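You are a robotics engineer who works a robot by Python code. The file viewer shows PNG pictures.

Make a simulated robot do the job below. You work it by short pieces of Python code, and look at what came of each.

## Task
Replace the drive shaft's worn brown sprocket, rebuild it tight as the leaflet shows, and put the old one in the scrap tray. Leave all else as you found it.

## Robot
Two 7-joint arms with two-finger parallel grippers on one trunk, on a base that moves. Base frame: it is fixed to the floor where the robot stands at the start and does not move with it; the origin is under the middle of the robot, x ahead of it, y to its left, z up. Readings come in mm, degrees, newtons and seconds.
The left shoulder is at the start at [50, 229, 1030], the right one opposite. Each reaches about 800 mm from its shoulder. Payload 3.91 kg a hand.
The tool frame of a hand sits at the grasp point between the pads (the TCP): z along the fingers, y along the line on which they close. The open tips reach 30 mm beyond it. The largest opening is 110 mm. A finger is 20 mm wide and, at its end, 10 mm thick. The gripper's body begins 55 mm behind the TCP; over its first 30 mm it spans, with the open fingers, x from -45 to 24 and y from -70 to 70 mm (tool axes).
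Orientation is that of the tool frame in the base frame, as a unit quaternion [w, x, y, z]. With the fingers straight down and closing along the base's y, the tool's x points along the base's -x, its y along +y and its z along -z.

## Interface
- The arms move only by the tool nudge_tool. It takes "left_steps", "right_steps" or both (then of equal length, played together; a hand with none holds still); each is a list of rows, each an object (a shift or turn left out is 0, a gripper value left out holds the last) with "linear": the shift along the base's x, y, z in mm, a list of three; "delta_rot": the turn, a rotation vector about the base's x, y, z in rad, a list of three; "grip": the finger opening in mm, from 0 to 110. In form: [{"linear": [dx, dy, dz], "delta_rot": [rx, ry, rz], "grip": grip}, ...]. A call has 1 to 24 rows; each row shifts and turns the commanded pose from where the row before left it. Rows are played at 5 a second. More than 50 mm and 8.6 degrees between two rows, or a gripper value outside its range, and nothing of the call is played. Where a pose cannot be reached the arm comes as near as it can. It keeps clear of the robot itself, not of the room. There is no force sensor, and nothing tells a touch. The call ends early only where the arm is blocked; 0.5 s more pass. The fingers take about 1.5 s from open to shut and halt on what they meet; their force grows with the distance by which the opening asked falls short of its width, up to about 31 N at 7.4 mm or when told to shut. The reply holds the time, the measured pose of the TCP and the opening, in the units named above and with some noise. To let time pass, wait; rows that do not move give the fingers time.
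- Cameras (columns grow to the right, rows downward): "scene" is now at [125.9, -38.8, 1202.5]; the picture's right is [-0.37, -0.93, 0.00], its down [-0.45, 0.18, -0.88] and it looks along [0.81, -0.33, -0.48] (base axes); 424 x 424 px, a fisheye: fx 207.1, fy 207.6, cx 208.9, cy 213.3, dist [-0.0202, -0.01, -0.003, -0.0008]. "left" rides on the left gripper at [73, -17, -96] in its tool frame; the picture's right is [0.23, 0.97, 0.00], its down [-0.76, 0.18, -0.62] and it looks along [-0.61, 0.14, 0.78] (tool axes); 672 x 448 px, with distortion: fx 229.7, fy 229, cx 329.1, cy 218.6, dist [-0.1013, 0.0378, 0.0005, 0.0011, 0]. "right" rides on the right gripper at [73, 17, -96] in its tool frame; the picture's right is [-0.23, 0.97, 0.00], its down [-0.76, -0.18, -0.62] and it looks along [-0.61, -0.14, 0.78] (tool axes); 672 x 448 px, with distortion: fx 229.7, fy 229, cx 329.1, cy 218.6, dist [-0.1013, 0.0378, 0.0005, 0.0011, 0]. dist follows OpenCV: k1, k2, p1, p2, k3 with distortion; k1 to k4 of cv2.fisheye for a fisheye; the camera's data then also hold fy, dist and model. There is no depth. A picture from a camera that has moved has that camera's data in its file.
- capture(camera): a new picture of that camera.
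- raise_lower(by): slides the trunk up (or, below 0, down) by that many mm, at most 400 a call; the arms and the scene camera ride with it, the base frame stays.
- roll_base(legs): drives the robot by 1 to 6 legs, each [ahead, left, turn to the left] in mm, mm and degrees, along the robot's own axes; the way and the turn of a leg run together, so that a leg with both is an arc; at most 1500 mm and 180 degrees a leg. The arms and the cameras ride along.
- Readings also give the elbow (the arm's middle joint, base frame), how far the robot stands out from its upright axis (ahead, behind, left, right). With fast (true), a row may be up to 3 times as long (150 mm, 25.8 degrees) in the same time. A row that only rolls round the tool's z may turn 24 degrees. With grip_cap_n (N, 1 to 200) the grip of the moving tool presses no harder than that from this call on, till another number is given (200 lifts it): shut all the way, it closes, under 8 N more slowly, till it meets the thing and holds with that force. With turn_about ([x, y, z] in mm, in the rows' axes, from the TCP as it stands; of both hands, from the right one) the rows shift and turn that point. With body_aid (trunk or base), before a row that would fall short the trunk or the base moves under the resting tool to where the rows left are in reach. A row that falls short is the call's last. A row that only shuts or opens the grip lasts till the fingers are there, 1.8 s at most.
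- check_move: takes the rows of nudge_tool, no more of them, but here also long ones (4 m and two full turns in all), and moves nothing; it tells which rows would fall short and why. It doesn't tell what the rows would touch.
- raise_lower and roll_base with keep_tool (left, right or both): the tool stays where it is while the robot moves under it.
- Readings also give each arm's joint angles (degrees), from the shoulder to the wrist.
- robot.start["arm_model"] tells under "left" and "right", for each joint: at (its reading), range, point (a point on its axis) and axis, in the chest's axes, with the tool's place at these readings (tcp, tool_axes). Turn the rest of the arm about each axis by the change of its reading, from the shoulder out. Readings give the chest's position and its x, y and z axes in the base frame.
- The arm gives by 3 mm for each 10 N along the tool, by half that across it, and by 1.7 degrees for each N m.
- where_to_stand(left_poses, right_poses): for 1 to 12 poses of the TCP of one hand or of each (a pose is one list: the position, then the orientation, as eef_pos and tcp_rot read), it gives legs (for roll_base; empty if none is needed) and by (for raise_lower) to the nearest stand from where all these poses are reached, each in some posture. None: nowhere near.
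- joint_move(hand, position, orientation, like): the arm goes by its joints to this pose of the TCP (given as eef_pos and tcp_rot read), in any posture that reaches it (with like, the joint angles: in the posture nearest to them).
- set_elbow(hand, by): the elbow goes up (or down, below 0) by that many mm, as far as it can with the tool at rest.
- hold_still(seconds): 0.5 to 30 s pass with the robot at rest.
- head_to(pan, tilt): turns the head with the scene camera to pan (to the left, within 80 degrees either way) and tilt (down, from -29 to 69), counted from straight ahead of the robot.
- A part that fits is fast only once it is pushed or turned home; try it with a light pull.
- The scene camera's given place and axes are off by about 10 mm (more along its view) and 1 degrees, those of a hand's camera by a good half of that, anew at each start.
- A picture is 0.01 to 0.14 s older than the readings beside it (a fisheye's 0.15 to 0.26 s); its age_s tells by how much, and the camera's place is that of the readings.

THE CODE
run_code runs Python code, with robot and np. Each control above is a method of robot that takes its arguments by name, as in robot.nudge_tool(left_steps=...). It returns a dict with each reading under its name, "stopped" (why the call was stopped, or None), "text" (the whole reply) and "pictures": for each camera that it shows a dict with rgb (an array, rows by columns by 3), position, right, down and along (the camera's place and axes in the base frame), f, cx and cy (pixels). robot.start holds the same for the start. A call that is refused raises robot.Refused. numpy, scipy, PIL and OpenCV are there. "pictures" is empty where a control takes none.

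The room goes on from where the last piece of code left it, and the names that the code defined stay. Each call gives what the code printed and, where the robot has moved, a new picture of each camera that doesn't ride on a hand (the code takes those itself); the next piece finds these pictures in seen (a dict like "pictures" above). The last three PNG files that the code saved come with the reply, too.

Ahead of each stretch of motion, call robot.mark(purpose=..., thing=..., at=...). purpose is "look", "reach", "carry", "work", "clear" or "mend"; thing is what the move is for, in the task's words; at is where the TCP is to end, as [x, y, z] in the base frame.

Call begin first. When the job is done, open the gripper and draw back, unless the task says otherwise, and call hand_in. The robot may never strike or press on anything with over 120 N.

Request:
begin()

```text
The code runs in /workdir/runs/start0.
t: 0.0
left_eef_pos: [460.5, 57.8, 1052.9]
left_tcp_rot: [0.001, 0.0, 1.0, 0.0]
left_finger_gap: 110.1
left_joint angles: [106.9, 17.6, -74.3, 80.0, -76.7, 112.8, -112.7]
left_elbow: [335.6, 303.6, 1124.8]
right_eef_pos: [326.8, -258.9, 998.9]
right_tcp_rot: [0.001, 0.0, 1.0, 0.0]
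right_finger_gap: 110.1
right_joint angles: [95.5, 63.1, -61.9, 124.3, -67.7, 115.2, -113.1]
right_elbow: [202.8, -497.4, 1053.8]
trunk travel left (down, up): [-250.0, 253.0]
robot x, y, heading: [0.7, -1.9, -0.1]
stands out: [506.0, 295.0, 373.0, 566.0]
chest position: [0.1, 0.6, 1029.3]
chest axes: [[1.0, 0.0, 0.0], [0.0, 1.0, 0.0], [0.0, 0.0, 1.0]]
head pan, tilt: [-21.9, 28.8]
at 0 s; pictures: scene
```

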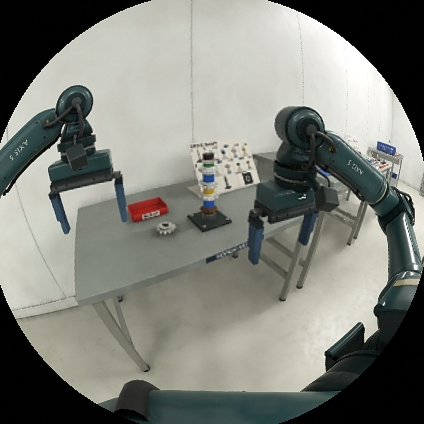

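```python
from PIL import Image
import cv2, json
print(robot.start.keys())
print(robot.start['arm_model'])
for c in ['scene','left','right']:
    r=robot.capture(camera=c)
    p=r['pictures'][c]
    print(c,{k:v for k,v in p.items() if k!='rgb'})
    im=Image.fromarray(p['rgb'])
    if c=='scene':
        im=im.crop((110,110,290,290)).resize((1080,1080),Image.LANCZOS)
    else:
        im=im.resize((1344,896),Image.LANCZOS)
    im.save(f'{c}.png')
print(r['text'])
```

```text
dict_keys(['stopped', 'text', 't', 'left_eef_pos', 'left_tcp_rot', 'left_finger_gap', 'left_joint angles', 'left_elbow', 'right_eef_pos', 'right_tcp_rot', 'right_finger_gap', 'right_joint angles', 'right_elbow', 'trunk travel left (down, up)', 'robot x, y, heading', 'stands out', 'chest position', 'chest axes', 'head pan, tilt', 'pictures', 'arm_model'])
{'left': {'at': [106.88, 17.61, -74.25, 79.97, -76.74, 112.75, -112.7], 'range': [[-66.0, 170.0], [-23.0, 147.0], [-147.0, 147.0], [2.0, 144.0], [-164.0, 164.0], [-115.0, 115.0], [-172.0, 172.0]], 'point': [[50.0, 164.6, 0.0], [50.0, 229.0, 0.0], [134.8, 257.1, 25.7], [336.7, 304.4, 92.7], [388.2, 231.9, 134.1], [460.7, 58.4, 213.1], [460.8, 58.4, 158.1]], 'axis': [[0.0, -1.0, 0.0], [-0.2903, 0.0, 0.9569], [-0.9121, -0.3025, -0.2767], [0.358, -0.2587, -0.8972], [-0.3556, 0.8507, -0.3872], [0.9225, 0.3861, 0.0011], [-0.0011, 0.0, 1.0]], 'slides': [False, False, False, False, False, False, False], 'tcp': [460.9, 58.4, 23.1], 'tool_axes': [[-1.0, -0.0002, -0.0011], [-0.0002, 1.0, 0.0], [0.0011, 0.0, -1.0]]}, 'right': {'at': [95.5, 63.11, -61.87, 124.33, -67.73, 115.16, -113.12], 'range': [[-66.0, 170.0], [-23.0, 147.0], [-147.0, 147.0], [2.0, 144.0], [-164.0, 164.0], [-115.0, 115.0], [-172.0, 172.0]], 'point': [[50.0, -164.6, 0.0], [50.0, -229.0, 0.0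], [91.9, -311.9, 4.0], [204.3, -497.5, 24.3], [254.2, -427.8, 72.0], [326.7, -258.0, 158.8], [326.7, -258.0, 103.8]], 'axis': [[0.0, -1.0, 0.0], [0.0958, 0.0, -0.9954], [0.4502, -0.8919, 0.0433], [-0.503, -0.2132, 0.8376], [0.3554, 0.8324, 0.4253], [-0.9197, 0.3926, 0.0001], [0.0, 0.0002, -1.0]], 'slides': [False, False, False, False, False, False, False], 'tcp': [326.7, -258.0, -31.2], 'tool_axes': [[-1.0, -0.0001, 0.0], [-0.0001, 1.0, 0.0002], [0.0, 0.0002, -1.0]]}}
scene {'position': array([ 125.9,  -38.8, 1202.5]), 'right': array([-0.3723, -0.9281,  0.    ]), 'down': array([-0.4472,  0.1794, -0.8762]), 'along': array([ 0.8132, -0.3262, -0.4819]), 'f': 207.1, 'cx': 208.9, 'cy': 213.3, 'fy': 207.6, 'dist': array([-0.0202, -0.01  , -0.003 , -0.0008]), 'model': 'fisheye', 'age_s': 0.244}
left {'position': array([ 387.3,   41.4, 1148.7]), 'right': array([-2.272e-01,  9.739e-01, -5.000e-04]), 'down': array([0.7601, 0.1776, 0.6251]), 'along': array([ 0.6089,  0.1416, -0.7806]), 'f': 229.7, 'cx': 329.1, 'cy': 218.6, 'fy': 229.0, 'dist': array([-0.1013,  0.0378,  0.0005,  0.0011,  0.    ]), 'model': 'radial', 'age_s': 0.025}
right {'position': array([ 254.2, -240.2, 1094.2]), 'right': array([2.279e-01, 9.737e-01, 6.000e-04]), 'down': array([ 0.7615, -0.1785,  0.623 ]), 'along': array([ 0.6068, -0.1416, -0.7822]), 'f': 229.7, 'cx': 329.1, 'cy': 218.6, 'fy': 229.0, 'dist': array([-0.1013,  0.0378,  0.0005,  0.0011,  0.    ]), 'model': 'radial', 'age_s': 0.037}
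taken
at 0 s; pictures: scene.png, left.png, right.png
```

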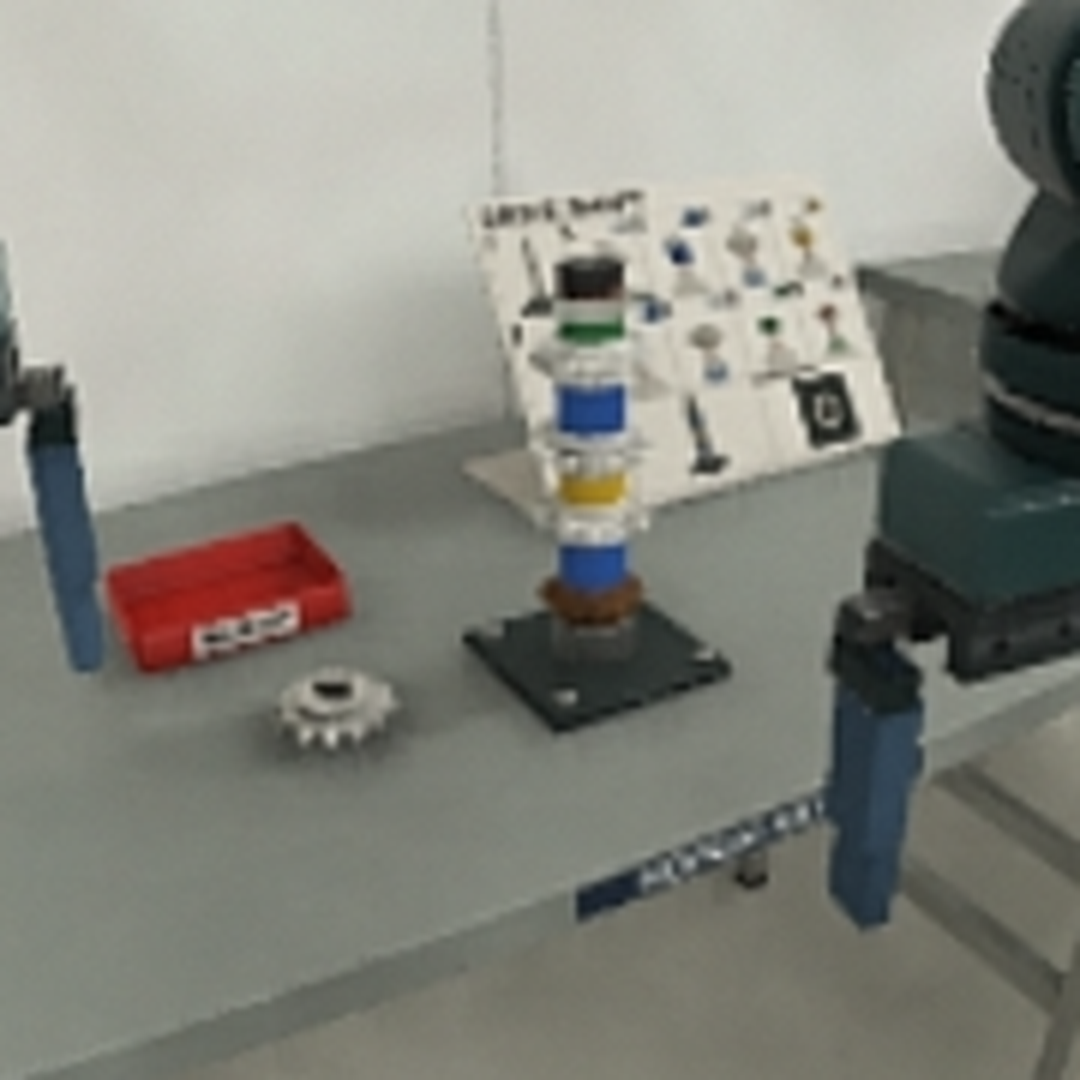

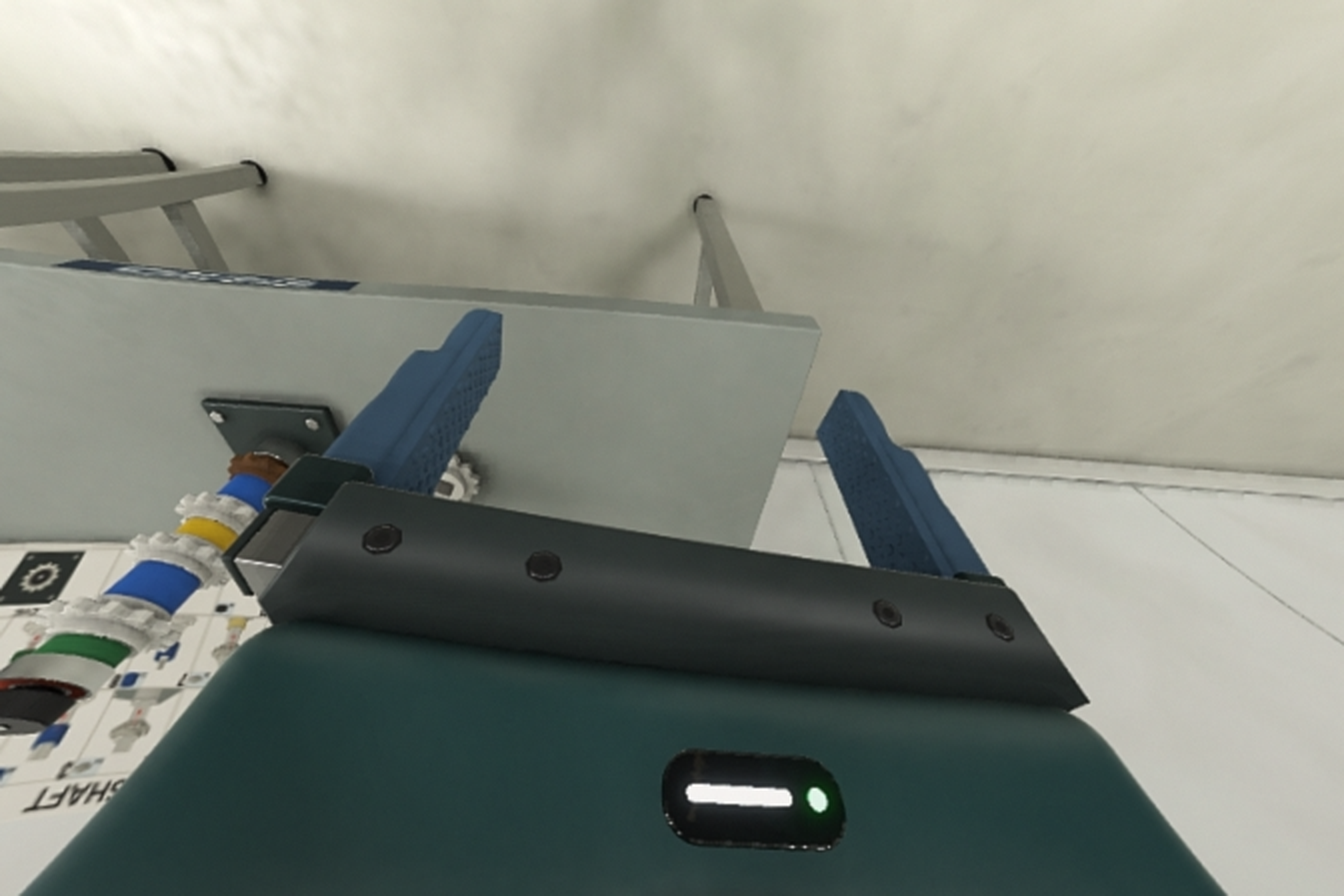

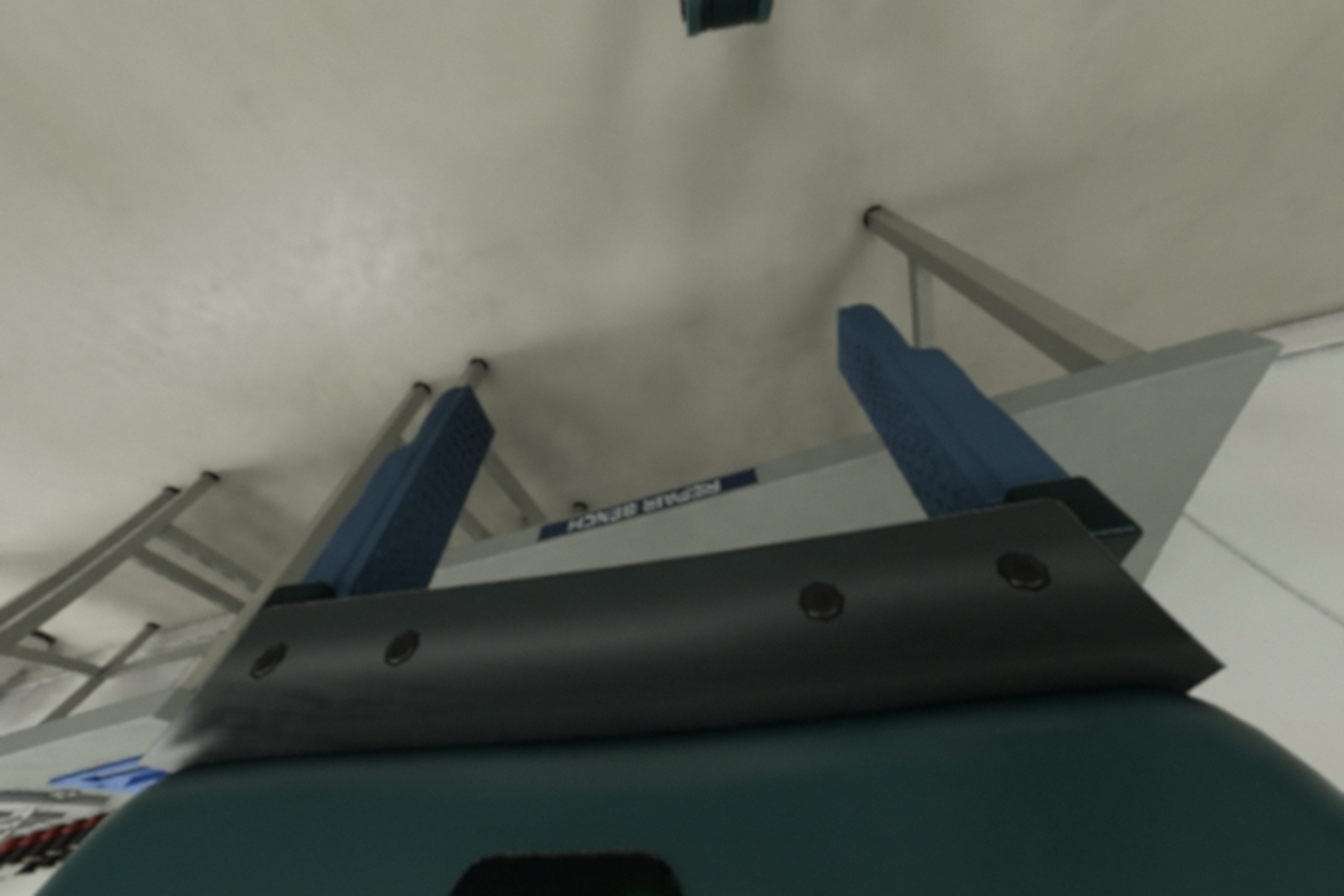

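```python
from scipy.spatial.transform import Rotation as Rot
from scipy.optimize import least_squares
np.set_printoptions(precision=3,suppress=True)
def Kof(p): return np.array([[p['f'],0,p['cx']],[0,p.get('fy',p['f']),p['cy']],[0,0,1.]])
def Rof(p): return np.array([p['right'],p['down'],p['along']],float)
def ray(p,u,v):
    pt=np.array([[[u,v]]],float)
    if p['model']=='fisheye':
        n=cv2.fisheye.undistortPoints(pt,Kof(p),np.array(p['dist'],float))[0,0]
    else:
        n=cv2.undistortPointsIter(pt,Kof(p),np.array(p['dist'],float),None,None,(3,100,1e-9))[0,0]
    d=Rof(p).T@np.array([n[0],n[1],1.]); return d/np.linalg.norm(d)
def proj(p,X):
    X=np.atleast_2d(np.array(X,float)); Xc=(X-np.array(p['position']))@Rof(p).T
    if p['model']=='fisheye':
        r=np.hypot(Xc[:,0],Xc[:,1]); th=np.arctan2(r,Xc[:,2]); k=p['dist']
        td=th*(1+k[0]*th**2+k[1]*th**4+k[2]*th**6+k[3]*th**8); s=td/np.maximum(r,1e-9)
        return np.c_[p['cx']+p['f']*Xc[:,0]*s,p['cy']+p['fy']*Xc[:,1]*s]
    x=Xc[:,0]/Xc[:,2]; y=Xc[:,1]/Xc[:,2]; k1,k2,p1,p2,k3=p['dist']; r2=x*x+y*y
    f=1+k1*r2+k2*r2**2+k3*r2**3
    xd=x*f+2*p1*x*y+p2*(r2+2*x*x); yd=y*f+p1*(r2+2*y*y)+2*p2*x*y
    return np.c_[p['cx']+p['f']*xd,p['cy']+p['fy']*yd]
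def onz(p,u,v,z):
    d=ray(p,u,v); o=np.array(p['position'],float); return o+d*(z-o[2])/d[2]
def tri(obs):
    A=np.zeros((3,3));b=np.zeros(3)
    for p,u,v in obs:
        d=ray(p,u,v);M=np.eye(3)-np.outer(d,d);A+=M;b+=M@np.array(p['position'],float)
    X=np.linalg.solve(A,b)
    return X,[np.round(proj(p,X)[0]-[u,v],1) for p,u,v in obs]
def cap(c,n=1):
    ps=[robot.capture(camera=c)['pictures'][c] for i in range(n)]
    p=dict(ps[-1]); 
    if n>1:
        p['rgb']=np.mean([q['rgb'].astype(float) for q in ps],0).round().astype(np.uint8)
        for k in ['position','right','down','along']: p[k]=np.mean([q[k] for q in ps],0)
    return p
def show(p,name,box=None,s=2,rot=False,grid=0,pts=None):
    im=Image.fromarray(p['rgb'])
    if box is None: box=(0,0,im.width,im.height)
    im=im.crop(box); im=im.resize((int(im.width*s),int(im.height*s)),Image.BICUBIC)
    a=np.array(im)
    if pts is not None:
        for u,v in pts:
            cv2.circle(a,(int(round((u-box[0]+.5)*s-.5)),int(round((v-box[1]+.5)*s-.5))),2,(255,0,255),-1)
    if grid:
        for u in range(-(-box[0]//grid)*grid,box[2],grid):
            x=int((u-box[0]+.5)*s); cv2.line(a,(x,0),(x,8),(255,0,0),1); cv2.putText(a,str(u),(x-12,22),0,0.4,(255,0,0),1)
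        for v in range(-(-box[1]//grid)*grid,box[3],grid):
            y=int((v-box[1]+.5)*s); cv2.line(a,(0,y),(8,y),(255,0,0),1); cv2.putText(a,str(v),(10,y+4),0,0.4,(255,0,0),1)
    if rot: a=a[::-1,::-1]
    Image.fromarray(np.ascontiguousarray(a)).save(name)
S0=cap('scene',4);L0=cap('left',4);R0=cap('right',2)
def sc(x,y): return (110+x/6-.5,110+y/6-.5)
def hf(x,y): return (x/2-.5,y/2-.5)
print('bolt FL',tri([(S0,*sc(566,696)),(L0,*hf(312,424))]))
print('bolt FR',tri([(S0,*sc(704,655)),(L0,*hf(216,417))]))
print('plate FL',tri([(S0,*sc(558,724)),(L0,*hf(329,406))]))
print('plate FR',tri([(S0,*sc(733,664)),(L0,*hf(202,402))]))
print('table corner',tri([(S0,76,301),(L0,*hf(820,330)),(R0,*hf(1280,346))]))
print('new',tri([(S0,*sc(333,688)),(L0,*hf(443,489))]))
print('nut',tri([(S0,*sc(591,264)),(L0,*hf(3,727))]))
print('label',tri([(S0,*sc(577,895)),(L0,*hf(355,290)),(R0,*hf(757,484))]))
show(L0,'left.png',(0,180,260,420),4,rot=True)
show(S0,'scene.png',(170,130,270,240),9)
```

```text
bolt FL (array([ 749.148, -264.376,  777.734]), [array([-0.9,  1.8]), array([-3.4,  2. ])])
bolt FR (array([ 764.443, -370.038,  776.67 ]), [array([-0.6,  1.6]), array([-3.5,  2. ])])
plate FL (array([ 728.307, -249.045,  770.205]), [array([-1.4,  2.5]), array([-4.9,  2.5])])
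plate FR (array([ 752.579, -385.508,  771.15 ]), [array([-0.8,  2. ]), array([-4.4,  2.3])])
table corner (array([529.12 , 216.674, 765.336]), [array([-2.5, -0.6]), array([-4. , -1.2]), array([-0.7, -0.5])])
new (array([ 815.15 , -126.468,  777.835]), [array([-1. ,  1.5]), array([-2.7,  1.6])])
nut (array([ 826.422, -316.25 , 1035.174]), [array([0. , 0.9]), array([-4.1,  3.5])])
label (array([ 603.011, -214.138,  746.018]), [array([-1.3,  2.1]), array([-6.2,  3.5]), array([ 0.9, -2. ])])
at 0 s; pictures: left.png, scene.png
```

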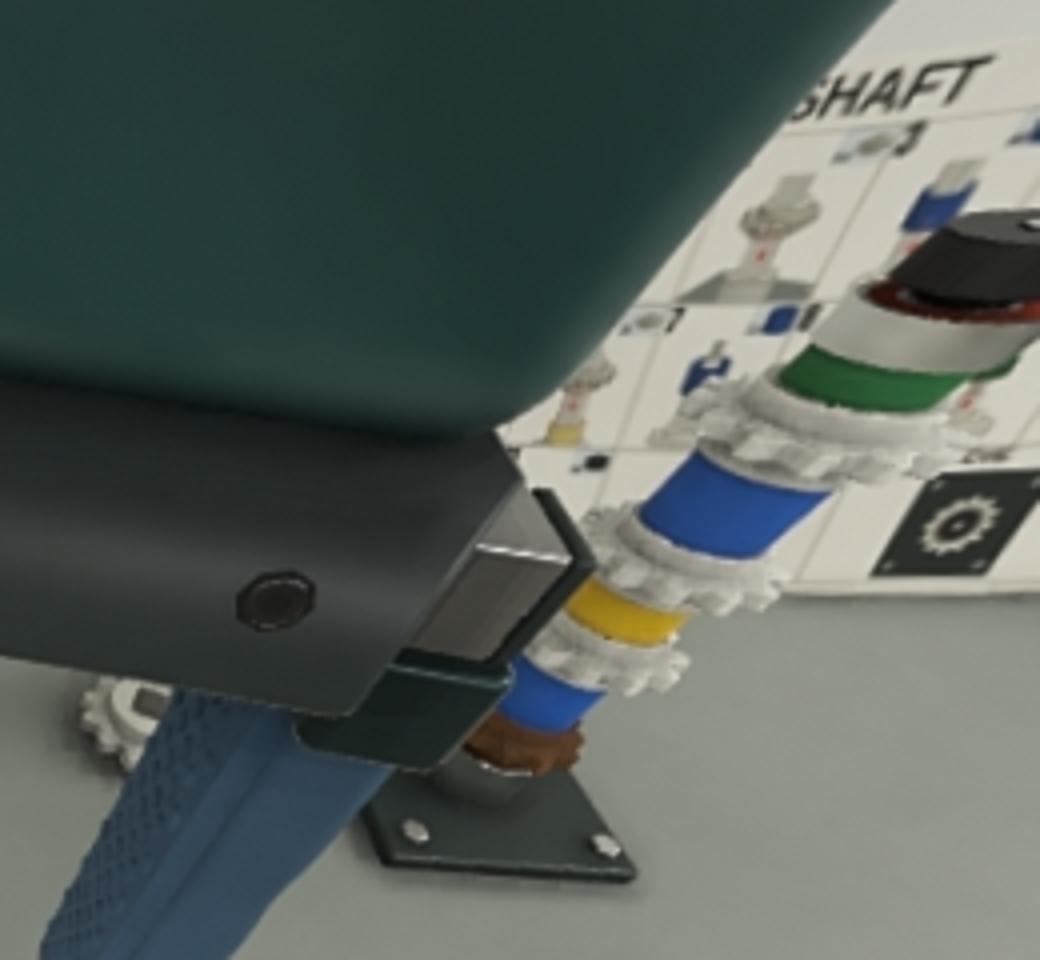

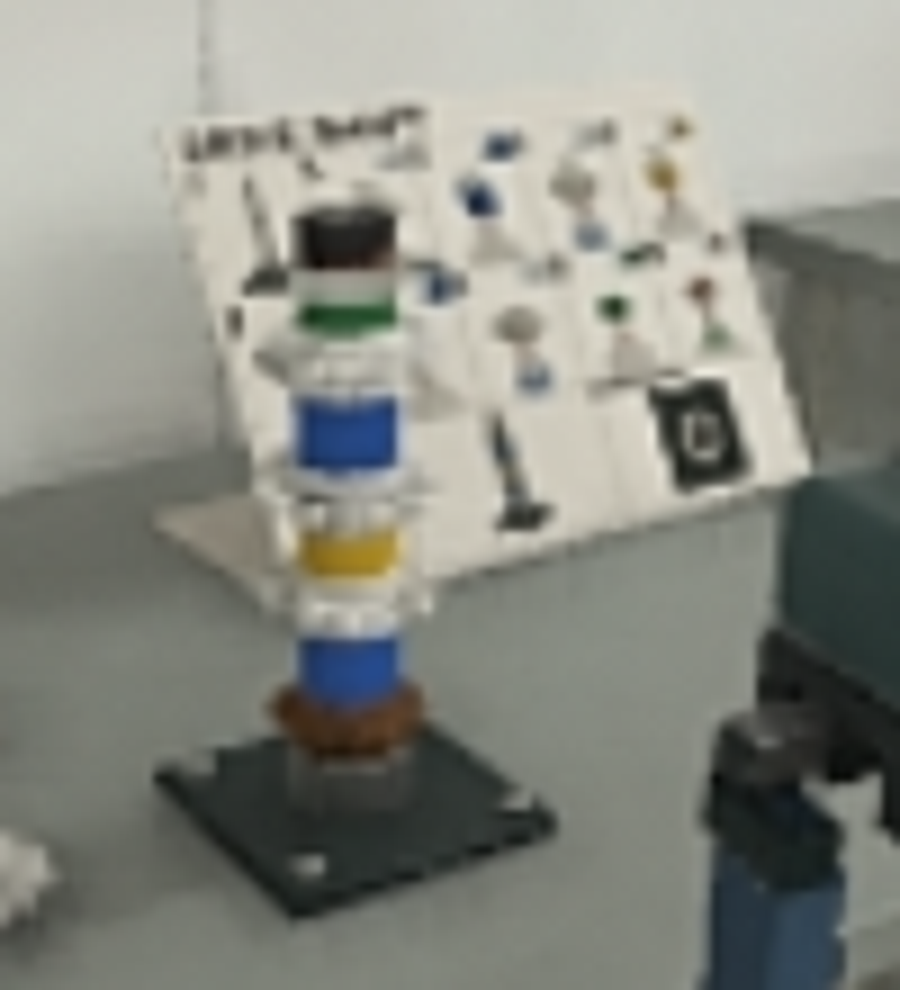

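```python
a=np.radians(9.7);U=np.array([np.cos(a),np.sin(a),0]);V=np.array([-np.sin(a),np.cos(a),0])
def uv(X): return np.round([X@U,X@V,X[2]])
for n,(x,y) in dict(trayFL=sc(143,672),trayFR=sc(352,613),leafFL=sc(540,528),leafFR=sc(903,440),leafBL=sc(463,467),backL=(78,208),back=sc(490,425),FL=(76,301),plFL=sc(558,733),plFR=sc(733,672),plBL=sc(463,642),new=sc(335,720)).items():
    X=onz(S0,x,y,762);print(n,X.round(),uv(X))
show(S0,'scene.png',(60,120,400,400),3.5,grid=20)
AM=robot.start['arm_model']
def fk(h,q):
    m=AM[h];R=np.eye(3);t=np.zeros(3);pts=[]
    for i in range(7):
        p=np.array(m['point'][i]);ax=np.array(m['axis'][i]);ax=ax/np.linalg.norm(ax)
        pts.append(R@p+t)
        Ri=Rot.from_rotvec(ax*np.radians(q[i]-m['at'][i])).as_matrix()
        t=R@(p-Ri@p)+t;R=R@Ri
    return R@np.array(m['tcp'])+t,R@np.array(m['tool_axes']).T,np.array(pts)
for h in ['left','right']:
    print(fk(h,np.zeros(7)))
```

```text
trayFL [923.  -7. 762.] [ 908. -163.  762.]
trayFR [ 952. -171.  762.] [ 910. -329.  762.]
leafFL [1043. -355.  762.] [ 969. -525.  762.]
leafFR [1117. -782.  762.] [ 969. -959.  762.]
leafBL [1206. -333.  762.] [1132. -532.  762.]
backL [1192.  307.  762.] [1227.  102.  762.]
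back [1310. -393.  762.] [1225. -609.  762.]
FL [529. 209. 762.] [556. 117. 762.]
plFL [ 744. -260.  762.] [ 689. -382.  762.]
plFR [ 769. -398.  762.] [ 691. -522.  762.]
plBL [ 878. -237.  762.] [ 826. -382.  762.]
new [ 811. -129.  762.] [ 777. -264.  762.]
(array([  49.786,  228.994, -799.935]), array([[-1.,  0.,  0.],
       [ 0.,  1.,  0.],
       [-0.,  0., -1.]]), array([[  50.   ,  164.6  ,    0.   ],
       [  50.   ,  229.   ,    0.   ],
       [  49.969,  228.976,  -92.958],
       [  69.97 ,  229.04 , -309.96 ],
       [  49.881,  228.99 , -405.975],
       [  49.841,  229.012, -609.934],
       [  49.828,  228.981, -664.935]]))
(array([  49.824, -229.032, -800.039]), array([[-1., -0., -0.],
       [-0.,  1., -0.],
       [ 0., -0., -1.]]), array([[  50.   , -164.6  ,    0.   ],
       [  50.   , -229.   ,    0.   ],
       [  49.963, -228.954,  -92.973],
       [  69.904, -228.998, -309.988],
       [  49.884, -228.997, -406.023],
       [  49.832, -229.003, -610.039],
       [  49.837, -229.   , -665.039]]))
at 0 s; pictures: scene.png
```

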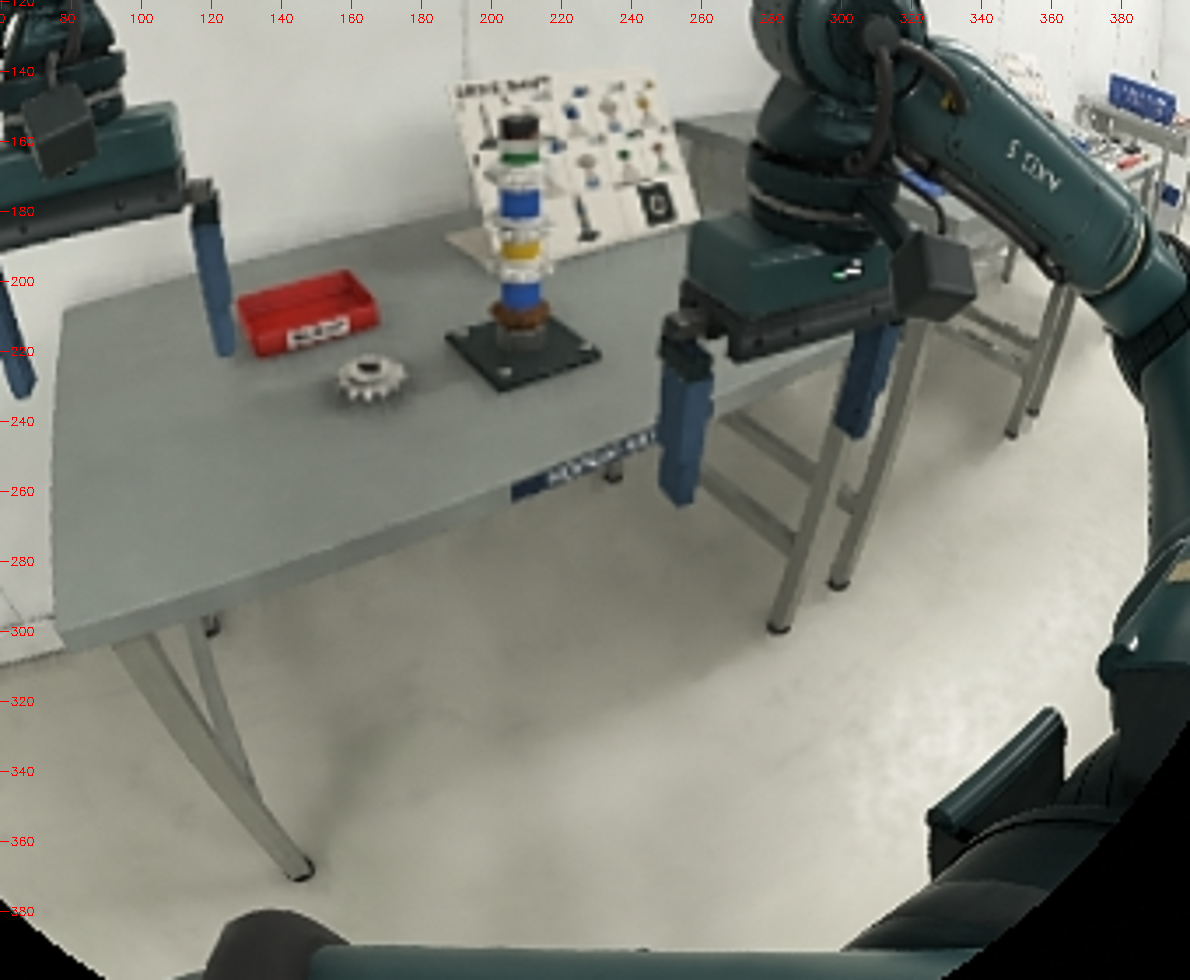

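```python
def toolR(yaw,pitch):
    # fingers point to heading yaw, pitched down by pitch; camera (tool x) on top / toward the robot
    y=np.radians(yaw);p=np.radians(pitch)
    z=np.array([np.cos(y)*np.cos(p),np.sin(y)*np.cos(p),-np.sin(p)])
    x=np.array([np.cos(y)*np.sin(p),np.sin(y)*np.sin(p),np.cos(p)])
    return np.c_[x,np.cross(z,x),z]
print(toolR(0,90), toolR(0,30))
def ik(h,P,R,q0=None,w=1.0):
    rg=np.array(AM[h]['range']);mid=rg.mean(1);half=(rg[:,1]-rg[:,0])/2
    if q0 is None:q0=np.array(AM[h]['at'])
    q0=np.clip(q0,rg[:,0]+1,rg[:,1]-1)
    def f(q):
        p,r,_=fk(h,q)
        return np.r_[(p-P),Rot.from_matrix(r@R.T).as_rotvec()*300,w*((q-mid)/half)**3]
    s=least_squares(f,q0,bounds=(rg[:,0],rg[:,1]))
    return s.x,np.linalg.norm(s.fun[:6]),np.min(np.minimum(s.x-rg[:,0],rg[:,1]-s.x)),fk(h,s.x)[2][3]
for hgt in [0,80,150]:
  print('trunk',hgt)
  off=np.array([0,0,1030+hgt])
  for n,P,yw,pt in [('low',(510,-20,800),-20,30),('top',(510,-20,1080),-20,30),('tray',(715,170,810),0,30),('new',(530,170,780),0,30),('far',(640,400,780),0,30),('near',(400,400,780),0,30),('near2',(400,150,780),-20,30)]:
    q,e,m,el=ik('left',np.array(P)-off,toolR(yw,pt),np.array([30,30,-30,90,0,0,0.]))
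    print(n,q.round(),round(e,1),round(m),(el+off).round())
  for z in [1020,1080]:
    q,e,m,el=ik('right',np.array([520,-20,z])-off,toolR(180,90));print('nut',q.round(),round(e,1),round(m),(el+off).round())
```

```text
[[ 1.  0.  0.]
 [ 0. -1.  0.]
 [ 0.  0. -1.]] [[ 0.5    0.     0.866]
 [ 0.    -1.     0.   ]
 [ 0.866  0.    -0.5  ]]
trunk 0
low [  64.   23.  -87.  109.    7.  -69. -103.] 0.0 35 [313. 334. 902.]
top [ 114.   23.  -88.  108.   58.  -71. -106.] 0.0 36 [ 318.  333. 1148.]
tray [  73.   28.  -85.   71.   22.  -46. -110.] 0.0 51 [321. 359. 950.]
new [  53.   46.  -77.  116.    2.  -70. -100.] 0.0 28 [235. 440. 896.]
far [  70.   61.  -90.   83.   26.  -24. -114.] 0.0 57 [206. 491. 973.]
near [ 13. 100. -56. 130. -25. -35. -64.] 0.0 14 [  52.  537. 1070.]
near2 [  39.   62.  -76.  139.   -6.  -59. -106.] 0.0 5 [157. 492. 905.]
nut [ 117.    7. -102.   61.  -62.   96. -127.] 0.0 19 [ 327. -247. 1169.]
nut [ 123.    3. -103.   51.  -58.  103. -132.] 0.0 12 [ 314. -225. 1194.]
trunk 80
low [  50.   22.  -85.  101.   -5.  -61. -104.] 0.0 43 [279. 326. 924.]
top [104.  24. -92. 114.  44. -72. -99.] 0.0 30 [ 334.  336. 1178.]
tray [  64.   24.  -83.   62.   11.  -39. -105.] 0.0 47 [313. 337. 985.]
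new [ 40.  42. -73. 106. -10. -62. -98.] 0.0 38 [211. 422. 927.]
far [ 58.  55. -85.  73.   7. -18. -99.] 0.0 62 [ 216.  471. 1009.]
near [  7.  87. -58. 119. -37. -36. -60.] 0.0 25 [  64.  538. 1080.]
near2 [  26.   57.  -75.  127.  -20.  -51. -101.] 0.0 17 [137. 478. 946.]
nut [ 109.   10. -101.   70.  -70.   89. -122.] 0.0 26 [ 343. -263. 1206.]
nut [ 115.    8. -102.   64.  -64.   94. -126.] 0.0 21 [ 332. -252. 1239.]
trunk 150
low [  42.   19.  -83.   90.  -15.  -53. -102.] 0.0 42 [251. 311. 958.]
top [ 91.  24. -92. 115.  31. -73. -98.] 0.0 29 [ 341.  336. 1186.]
tray [  57.   17.  -80.   48.    0.  -30. -100.] 0.0 40 [ 306.  302. 1020.]
new [ 32.  37. -71.  95. -19. -54. -94.] 0.0 49 [193. 400. 963.]
far [ 48.  47. -78.  59. -14. -12. -84.] 0.0 57 [ 222.  441. 1032.]
near [  5.  76. -59. 107. -47. -35. -56.] 0.0 37 [  68.  526. 1090.]
near2 [ 18.  51. -73. 115. -32. -44. -95.] 0.0 29 [122. 458. 983.]
nut [ 101.   11. -101.   73.  -78.   85. -120.] 0.0 30 [ 353. -269. 1232.]
nut [ 108.   10. -101.   70.  -71.   89. -122.] 0.0 26 [ 345. -265. 1270.]
at 0 s; pictures: none, as the robot has not moved
```

```python
def brief(r):
    for k in ['stopped','t','left_eef_pos','left_tcp_rot','left_finger_gap','left_joint angles','right_eef_pos','right_tcp_rot','right_finger_gap','right_joint angles','robot x, y, heading','chest position']:
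        if k in r: print(k,r[k],end=' | ')
    print()
tgt=245*U-430*V
th=np.radians(9.8)
Vm=np.array([[np.sin(th)/th,-(1-np.cos(th))/th],[(1-np.cos(th))/th,np.sin(th)/th]])
leg=np.linalg.solve(Vm,tgt[:2]-[0.7,-1.9]);print(leg)
robot.mark(purpose='reach',thing='drive shaft',at=[758,-248,1180])
r=robot.raise_lower(by=130);brief(r)
r=robot.roll_base(legs=[[float(leg[0]),float(leg[1]),9.8]]);brief(r)
r=robot.head_to(pan=-3,tilt=42);print(r['text'])
S1=cap('scene',4);L1=cap('left',2);R1=cap('right',2)
show(S1,'scene.png',(60,60,360,360),3.5,grid=20)
show(L1,'left.png',None,2,rot=True)
show(R1,'right.png',None,2,rot=True)
```

```text
[ 279.928 -406.533]
stopped None | t 2.1 | left_eef_pos [461.4, 58.4, 1181.5] | left_tcp_rot [0.0, 0.0, 1.0, 0.0] | left_finger_gap 110.1 | left_joint angles [106.9, 17.6, -74.4, 80.0, -76.7, 112.7, -112.7] | right_eef_pos [327.3, -258.8, 1128.7] | right_tcp_rot [0.001, 0.0, 1.0, 0.0] | right_finger_gap 110.1 | right_joint angles [95.7, 63.2, -62.2, 124.3, -67.7, 115.1, -113.2] | robot x, y, heading [0.7, -1.9, -0.1] | chest position [1.5, 0.7, 1159.8] | 
stopped None | t 6.3 | left_eef_pos [755.7, -246.7, 1184.0] | left_tcp_rot [0.001, -0.084, 0.996, -0.001] | left_finger_gap 110.1 | left_joint angles [107.0, 17.6, -74.4, 79.9, -76.7, 112.7, -112.7] | right_eef_pos [675.7, -580.7, 1129.7] | right_tcp_rot [0.0, -0.083, 0.997, -0.001] | right_finger_gap 110.1 | right_joint angles [95.8, 63.1, -62.1, 124.2, -67.6, 115.1, -113.2] | robot x, y, heading [315.1, -379.1, 9.3] | chest position [309.9, -380.4, 1159.4] | 
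t: 7.5
left_eef_pos: [755.9, -247.2, 1184.0]
left_tcp_rot: [0.001, -0.084, 0.996, -0.001]
left_finger_gap: 110.1
left_joint angles: [107.0, 17.6, -74.4, 79.9, -76.7, 112.7, -112.7]
left_elbow: [593.2, -24.4, 1252.3]
right_eef_pos: [675.9, -581.2, 1129.6]
right_tcp_rot: [0.0, -0.084, 0.996, -0.001]
right_finger_gap: 110.1
right_joint angles: [95.8, 63.1, -62.1, 124.2, -67.6, 115.1, -113.2]
right_elbow: [591.4, -838.2, 1185.2]
trunk travel left (down, up): [-380.0, 123.0]
robot x, y, heading: [315.2, -379.3, 9.3]
stands out: [506.0, 295.0, 373.0, 566.0]
chest position: [310.0, -380.9, 1159.4]
chest axes: [[0.9862, 0.1658, 0.0], [-0.1658, 0.9862, 0.0], [0.0, 0.0, 1.0]]
head pan, tilt: [-2.9, 42.0]
at 8 s; pictures: scene, scene.png, left.png, right.png
```

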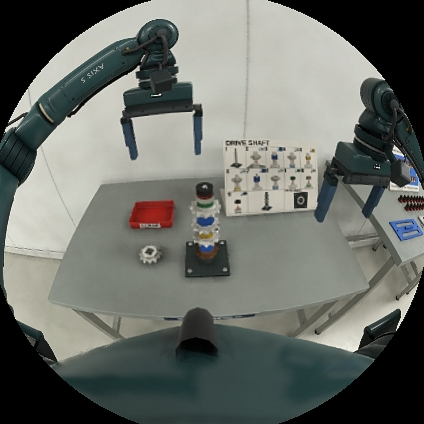

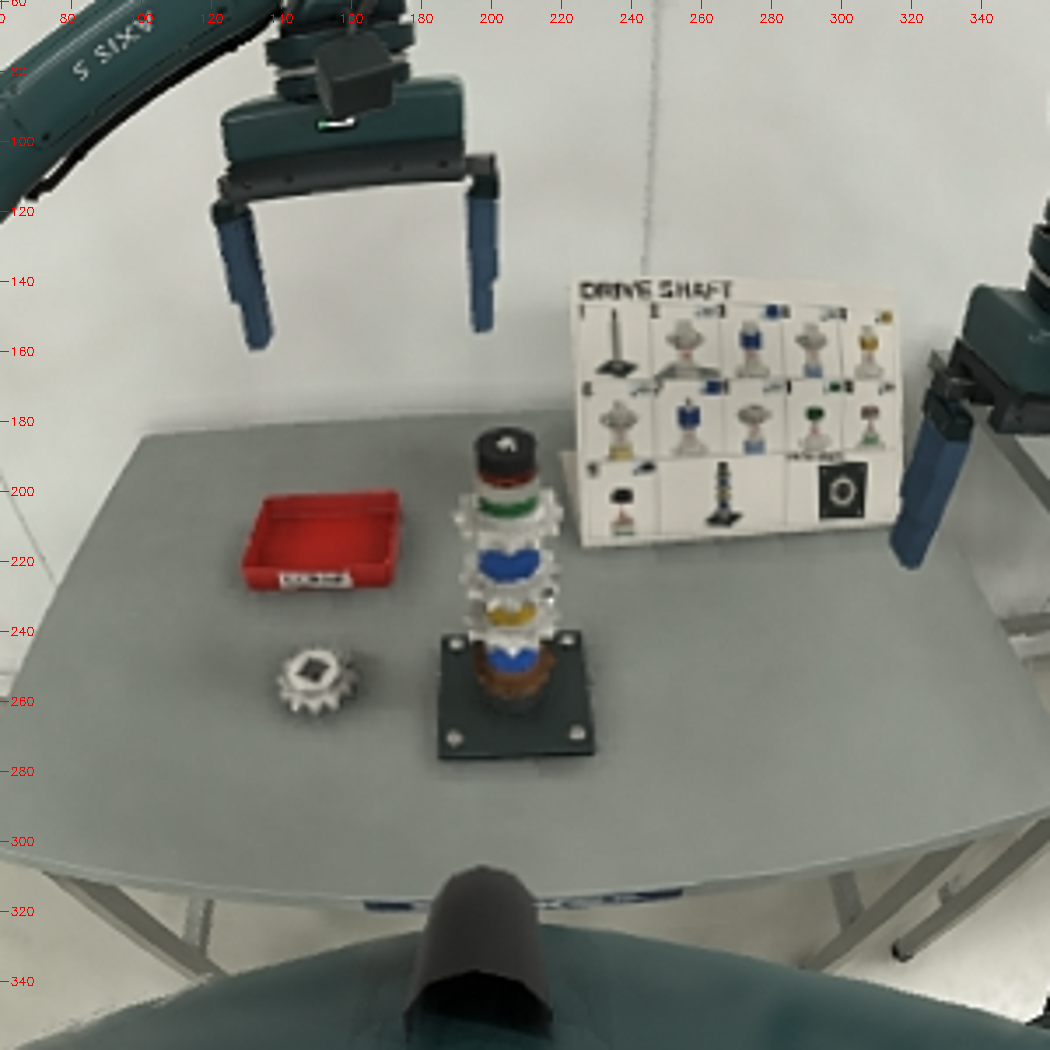

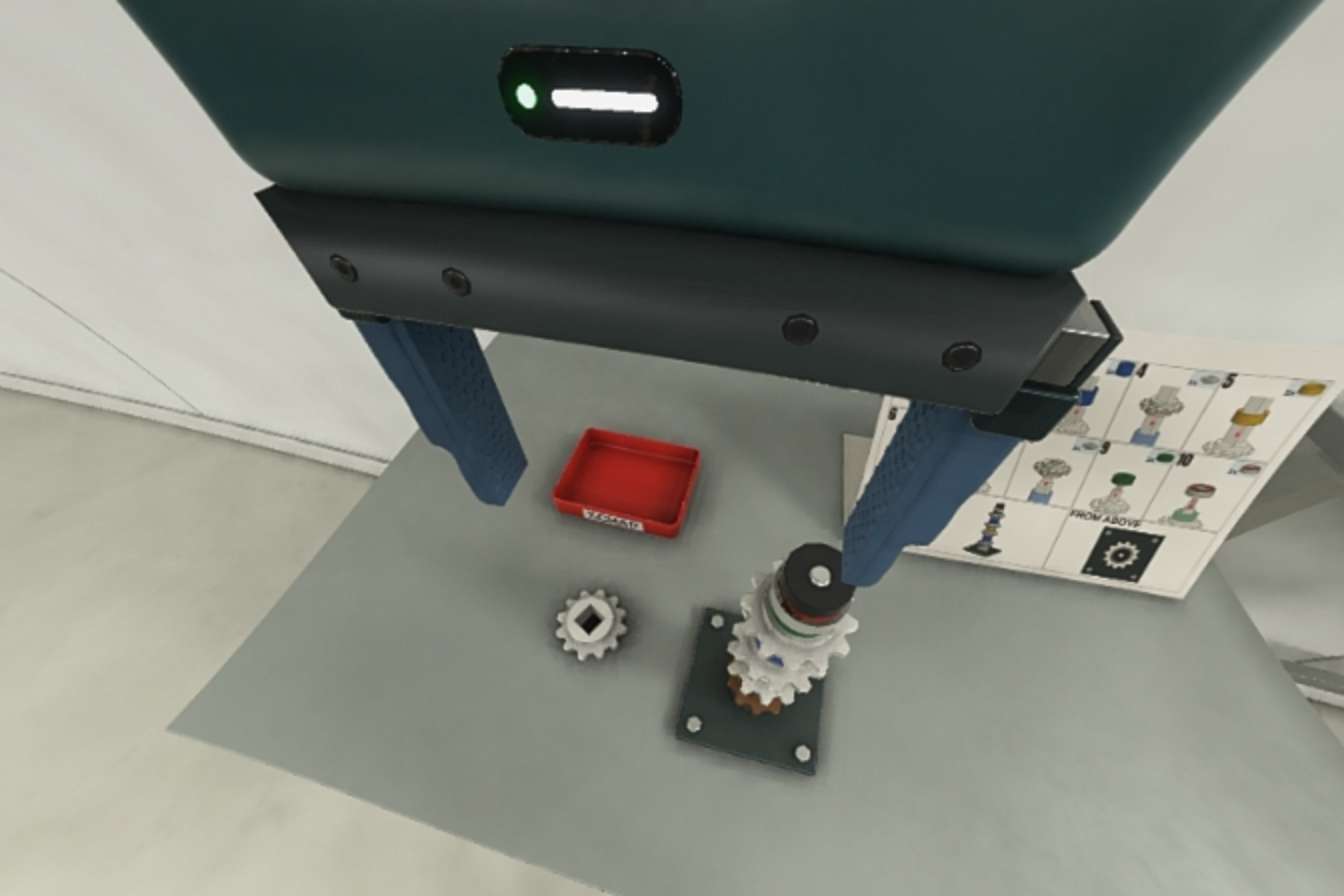

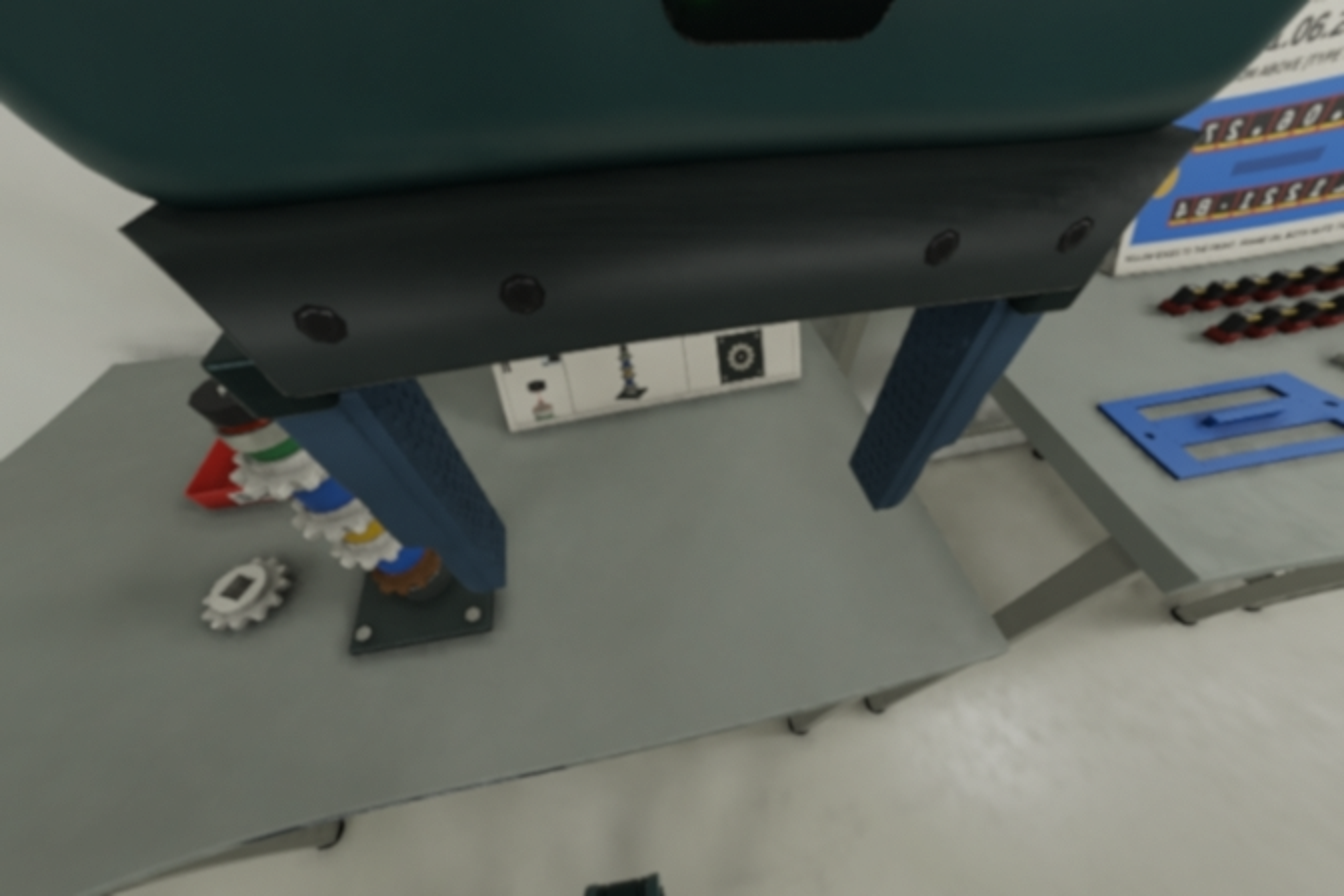

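```python
L1=cap('left',8);S1=cap('scene',8)
show(L1,'a.png',(0,140,200,290),6,rot=True)
show(L1,'b.png',(230,50,410,190),7,rot=True)
show(S1,'c.png',(218,134,324,222),11)
```

```text
at 8 s; pictures: a.png, b.png, c.png
```

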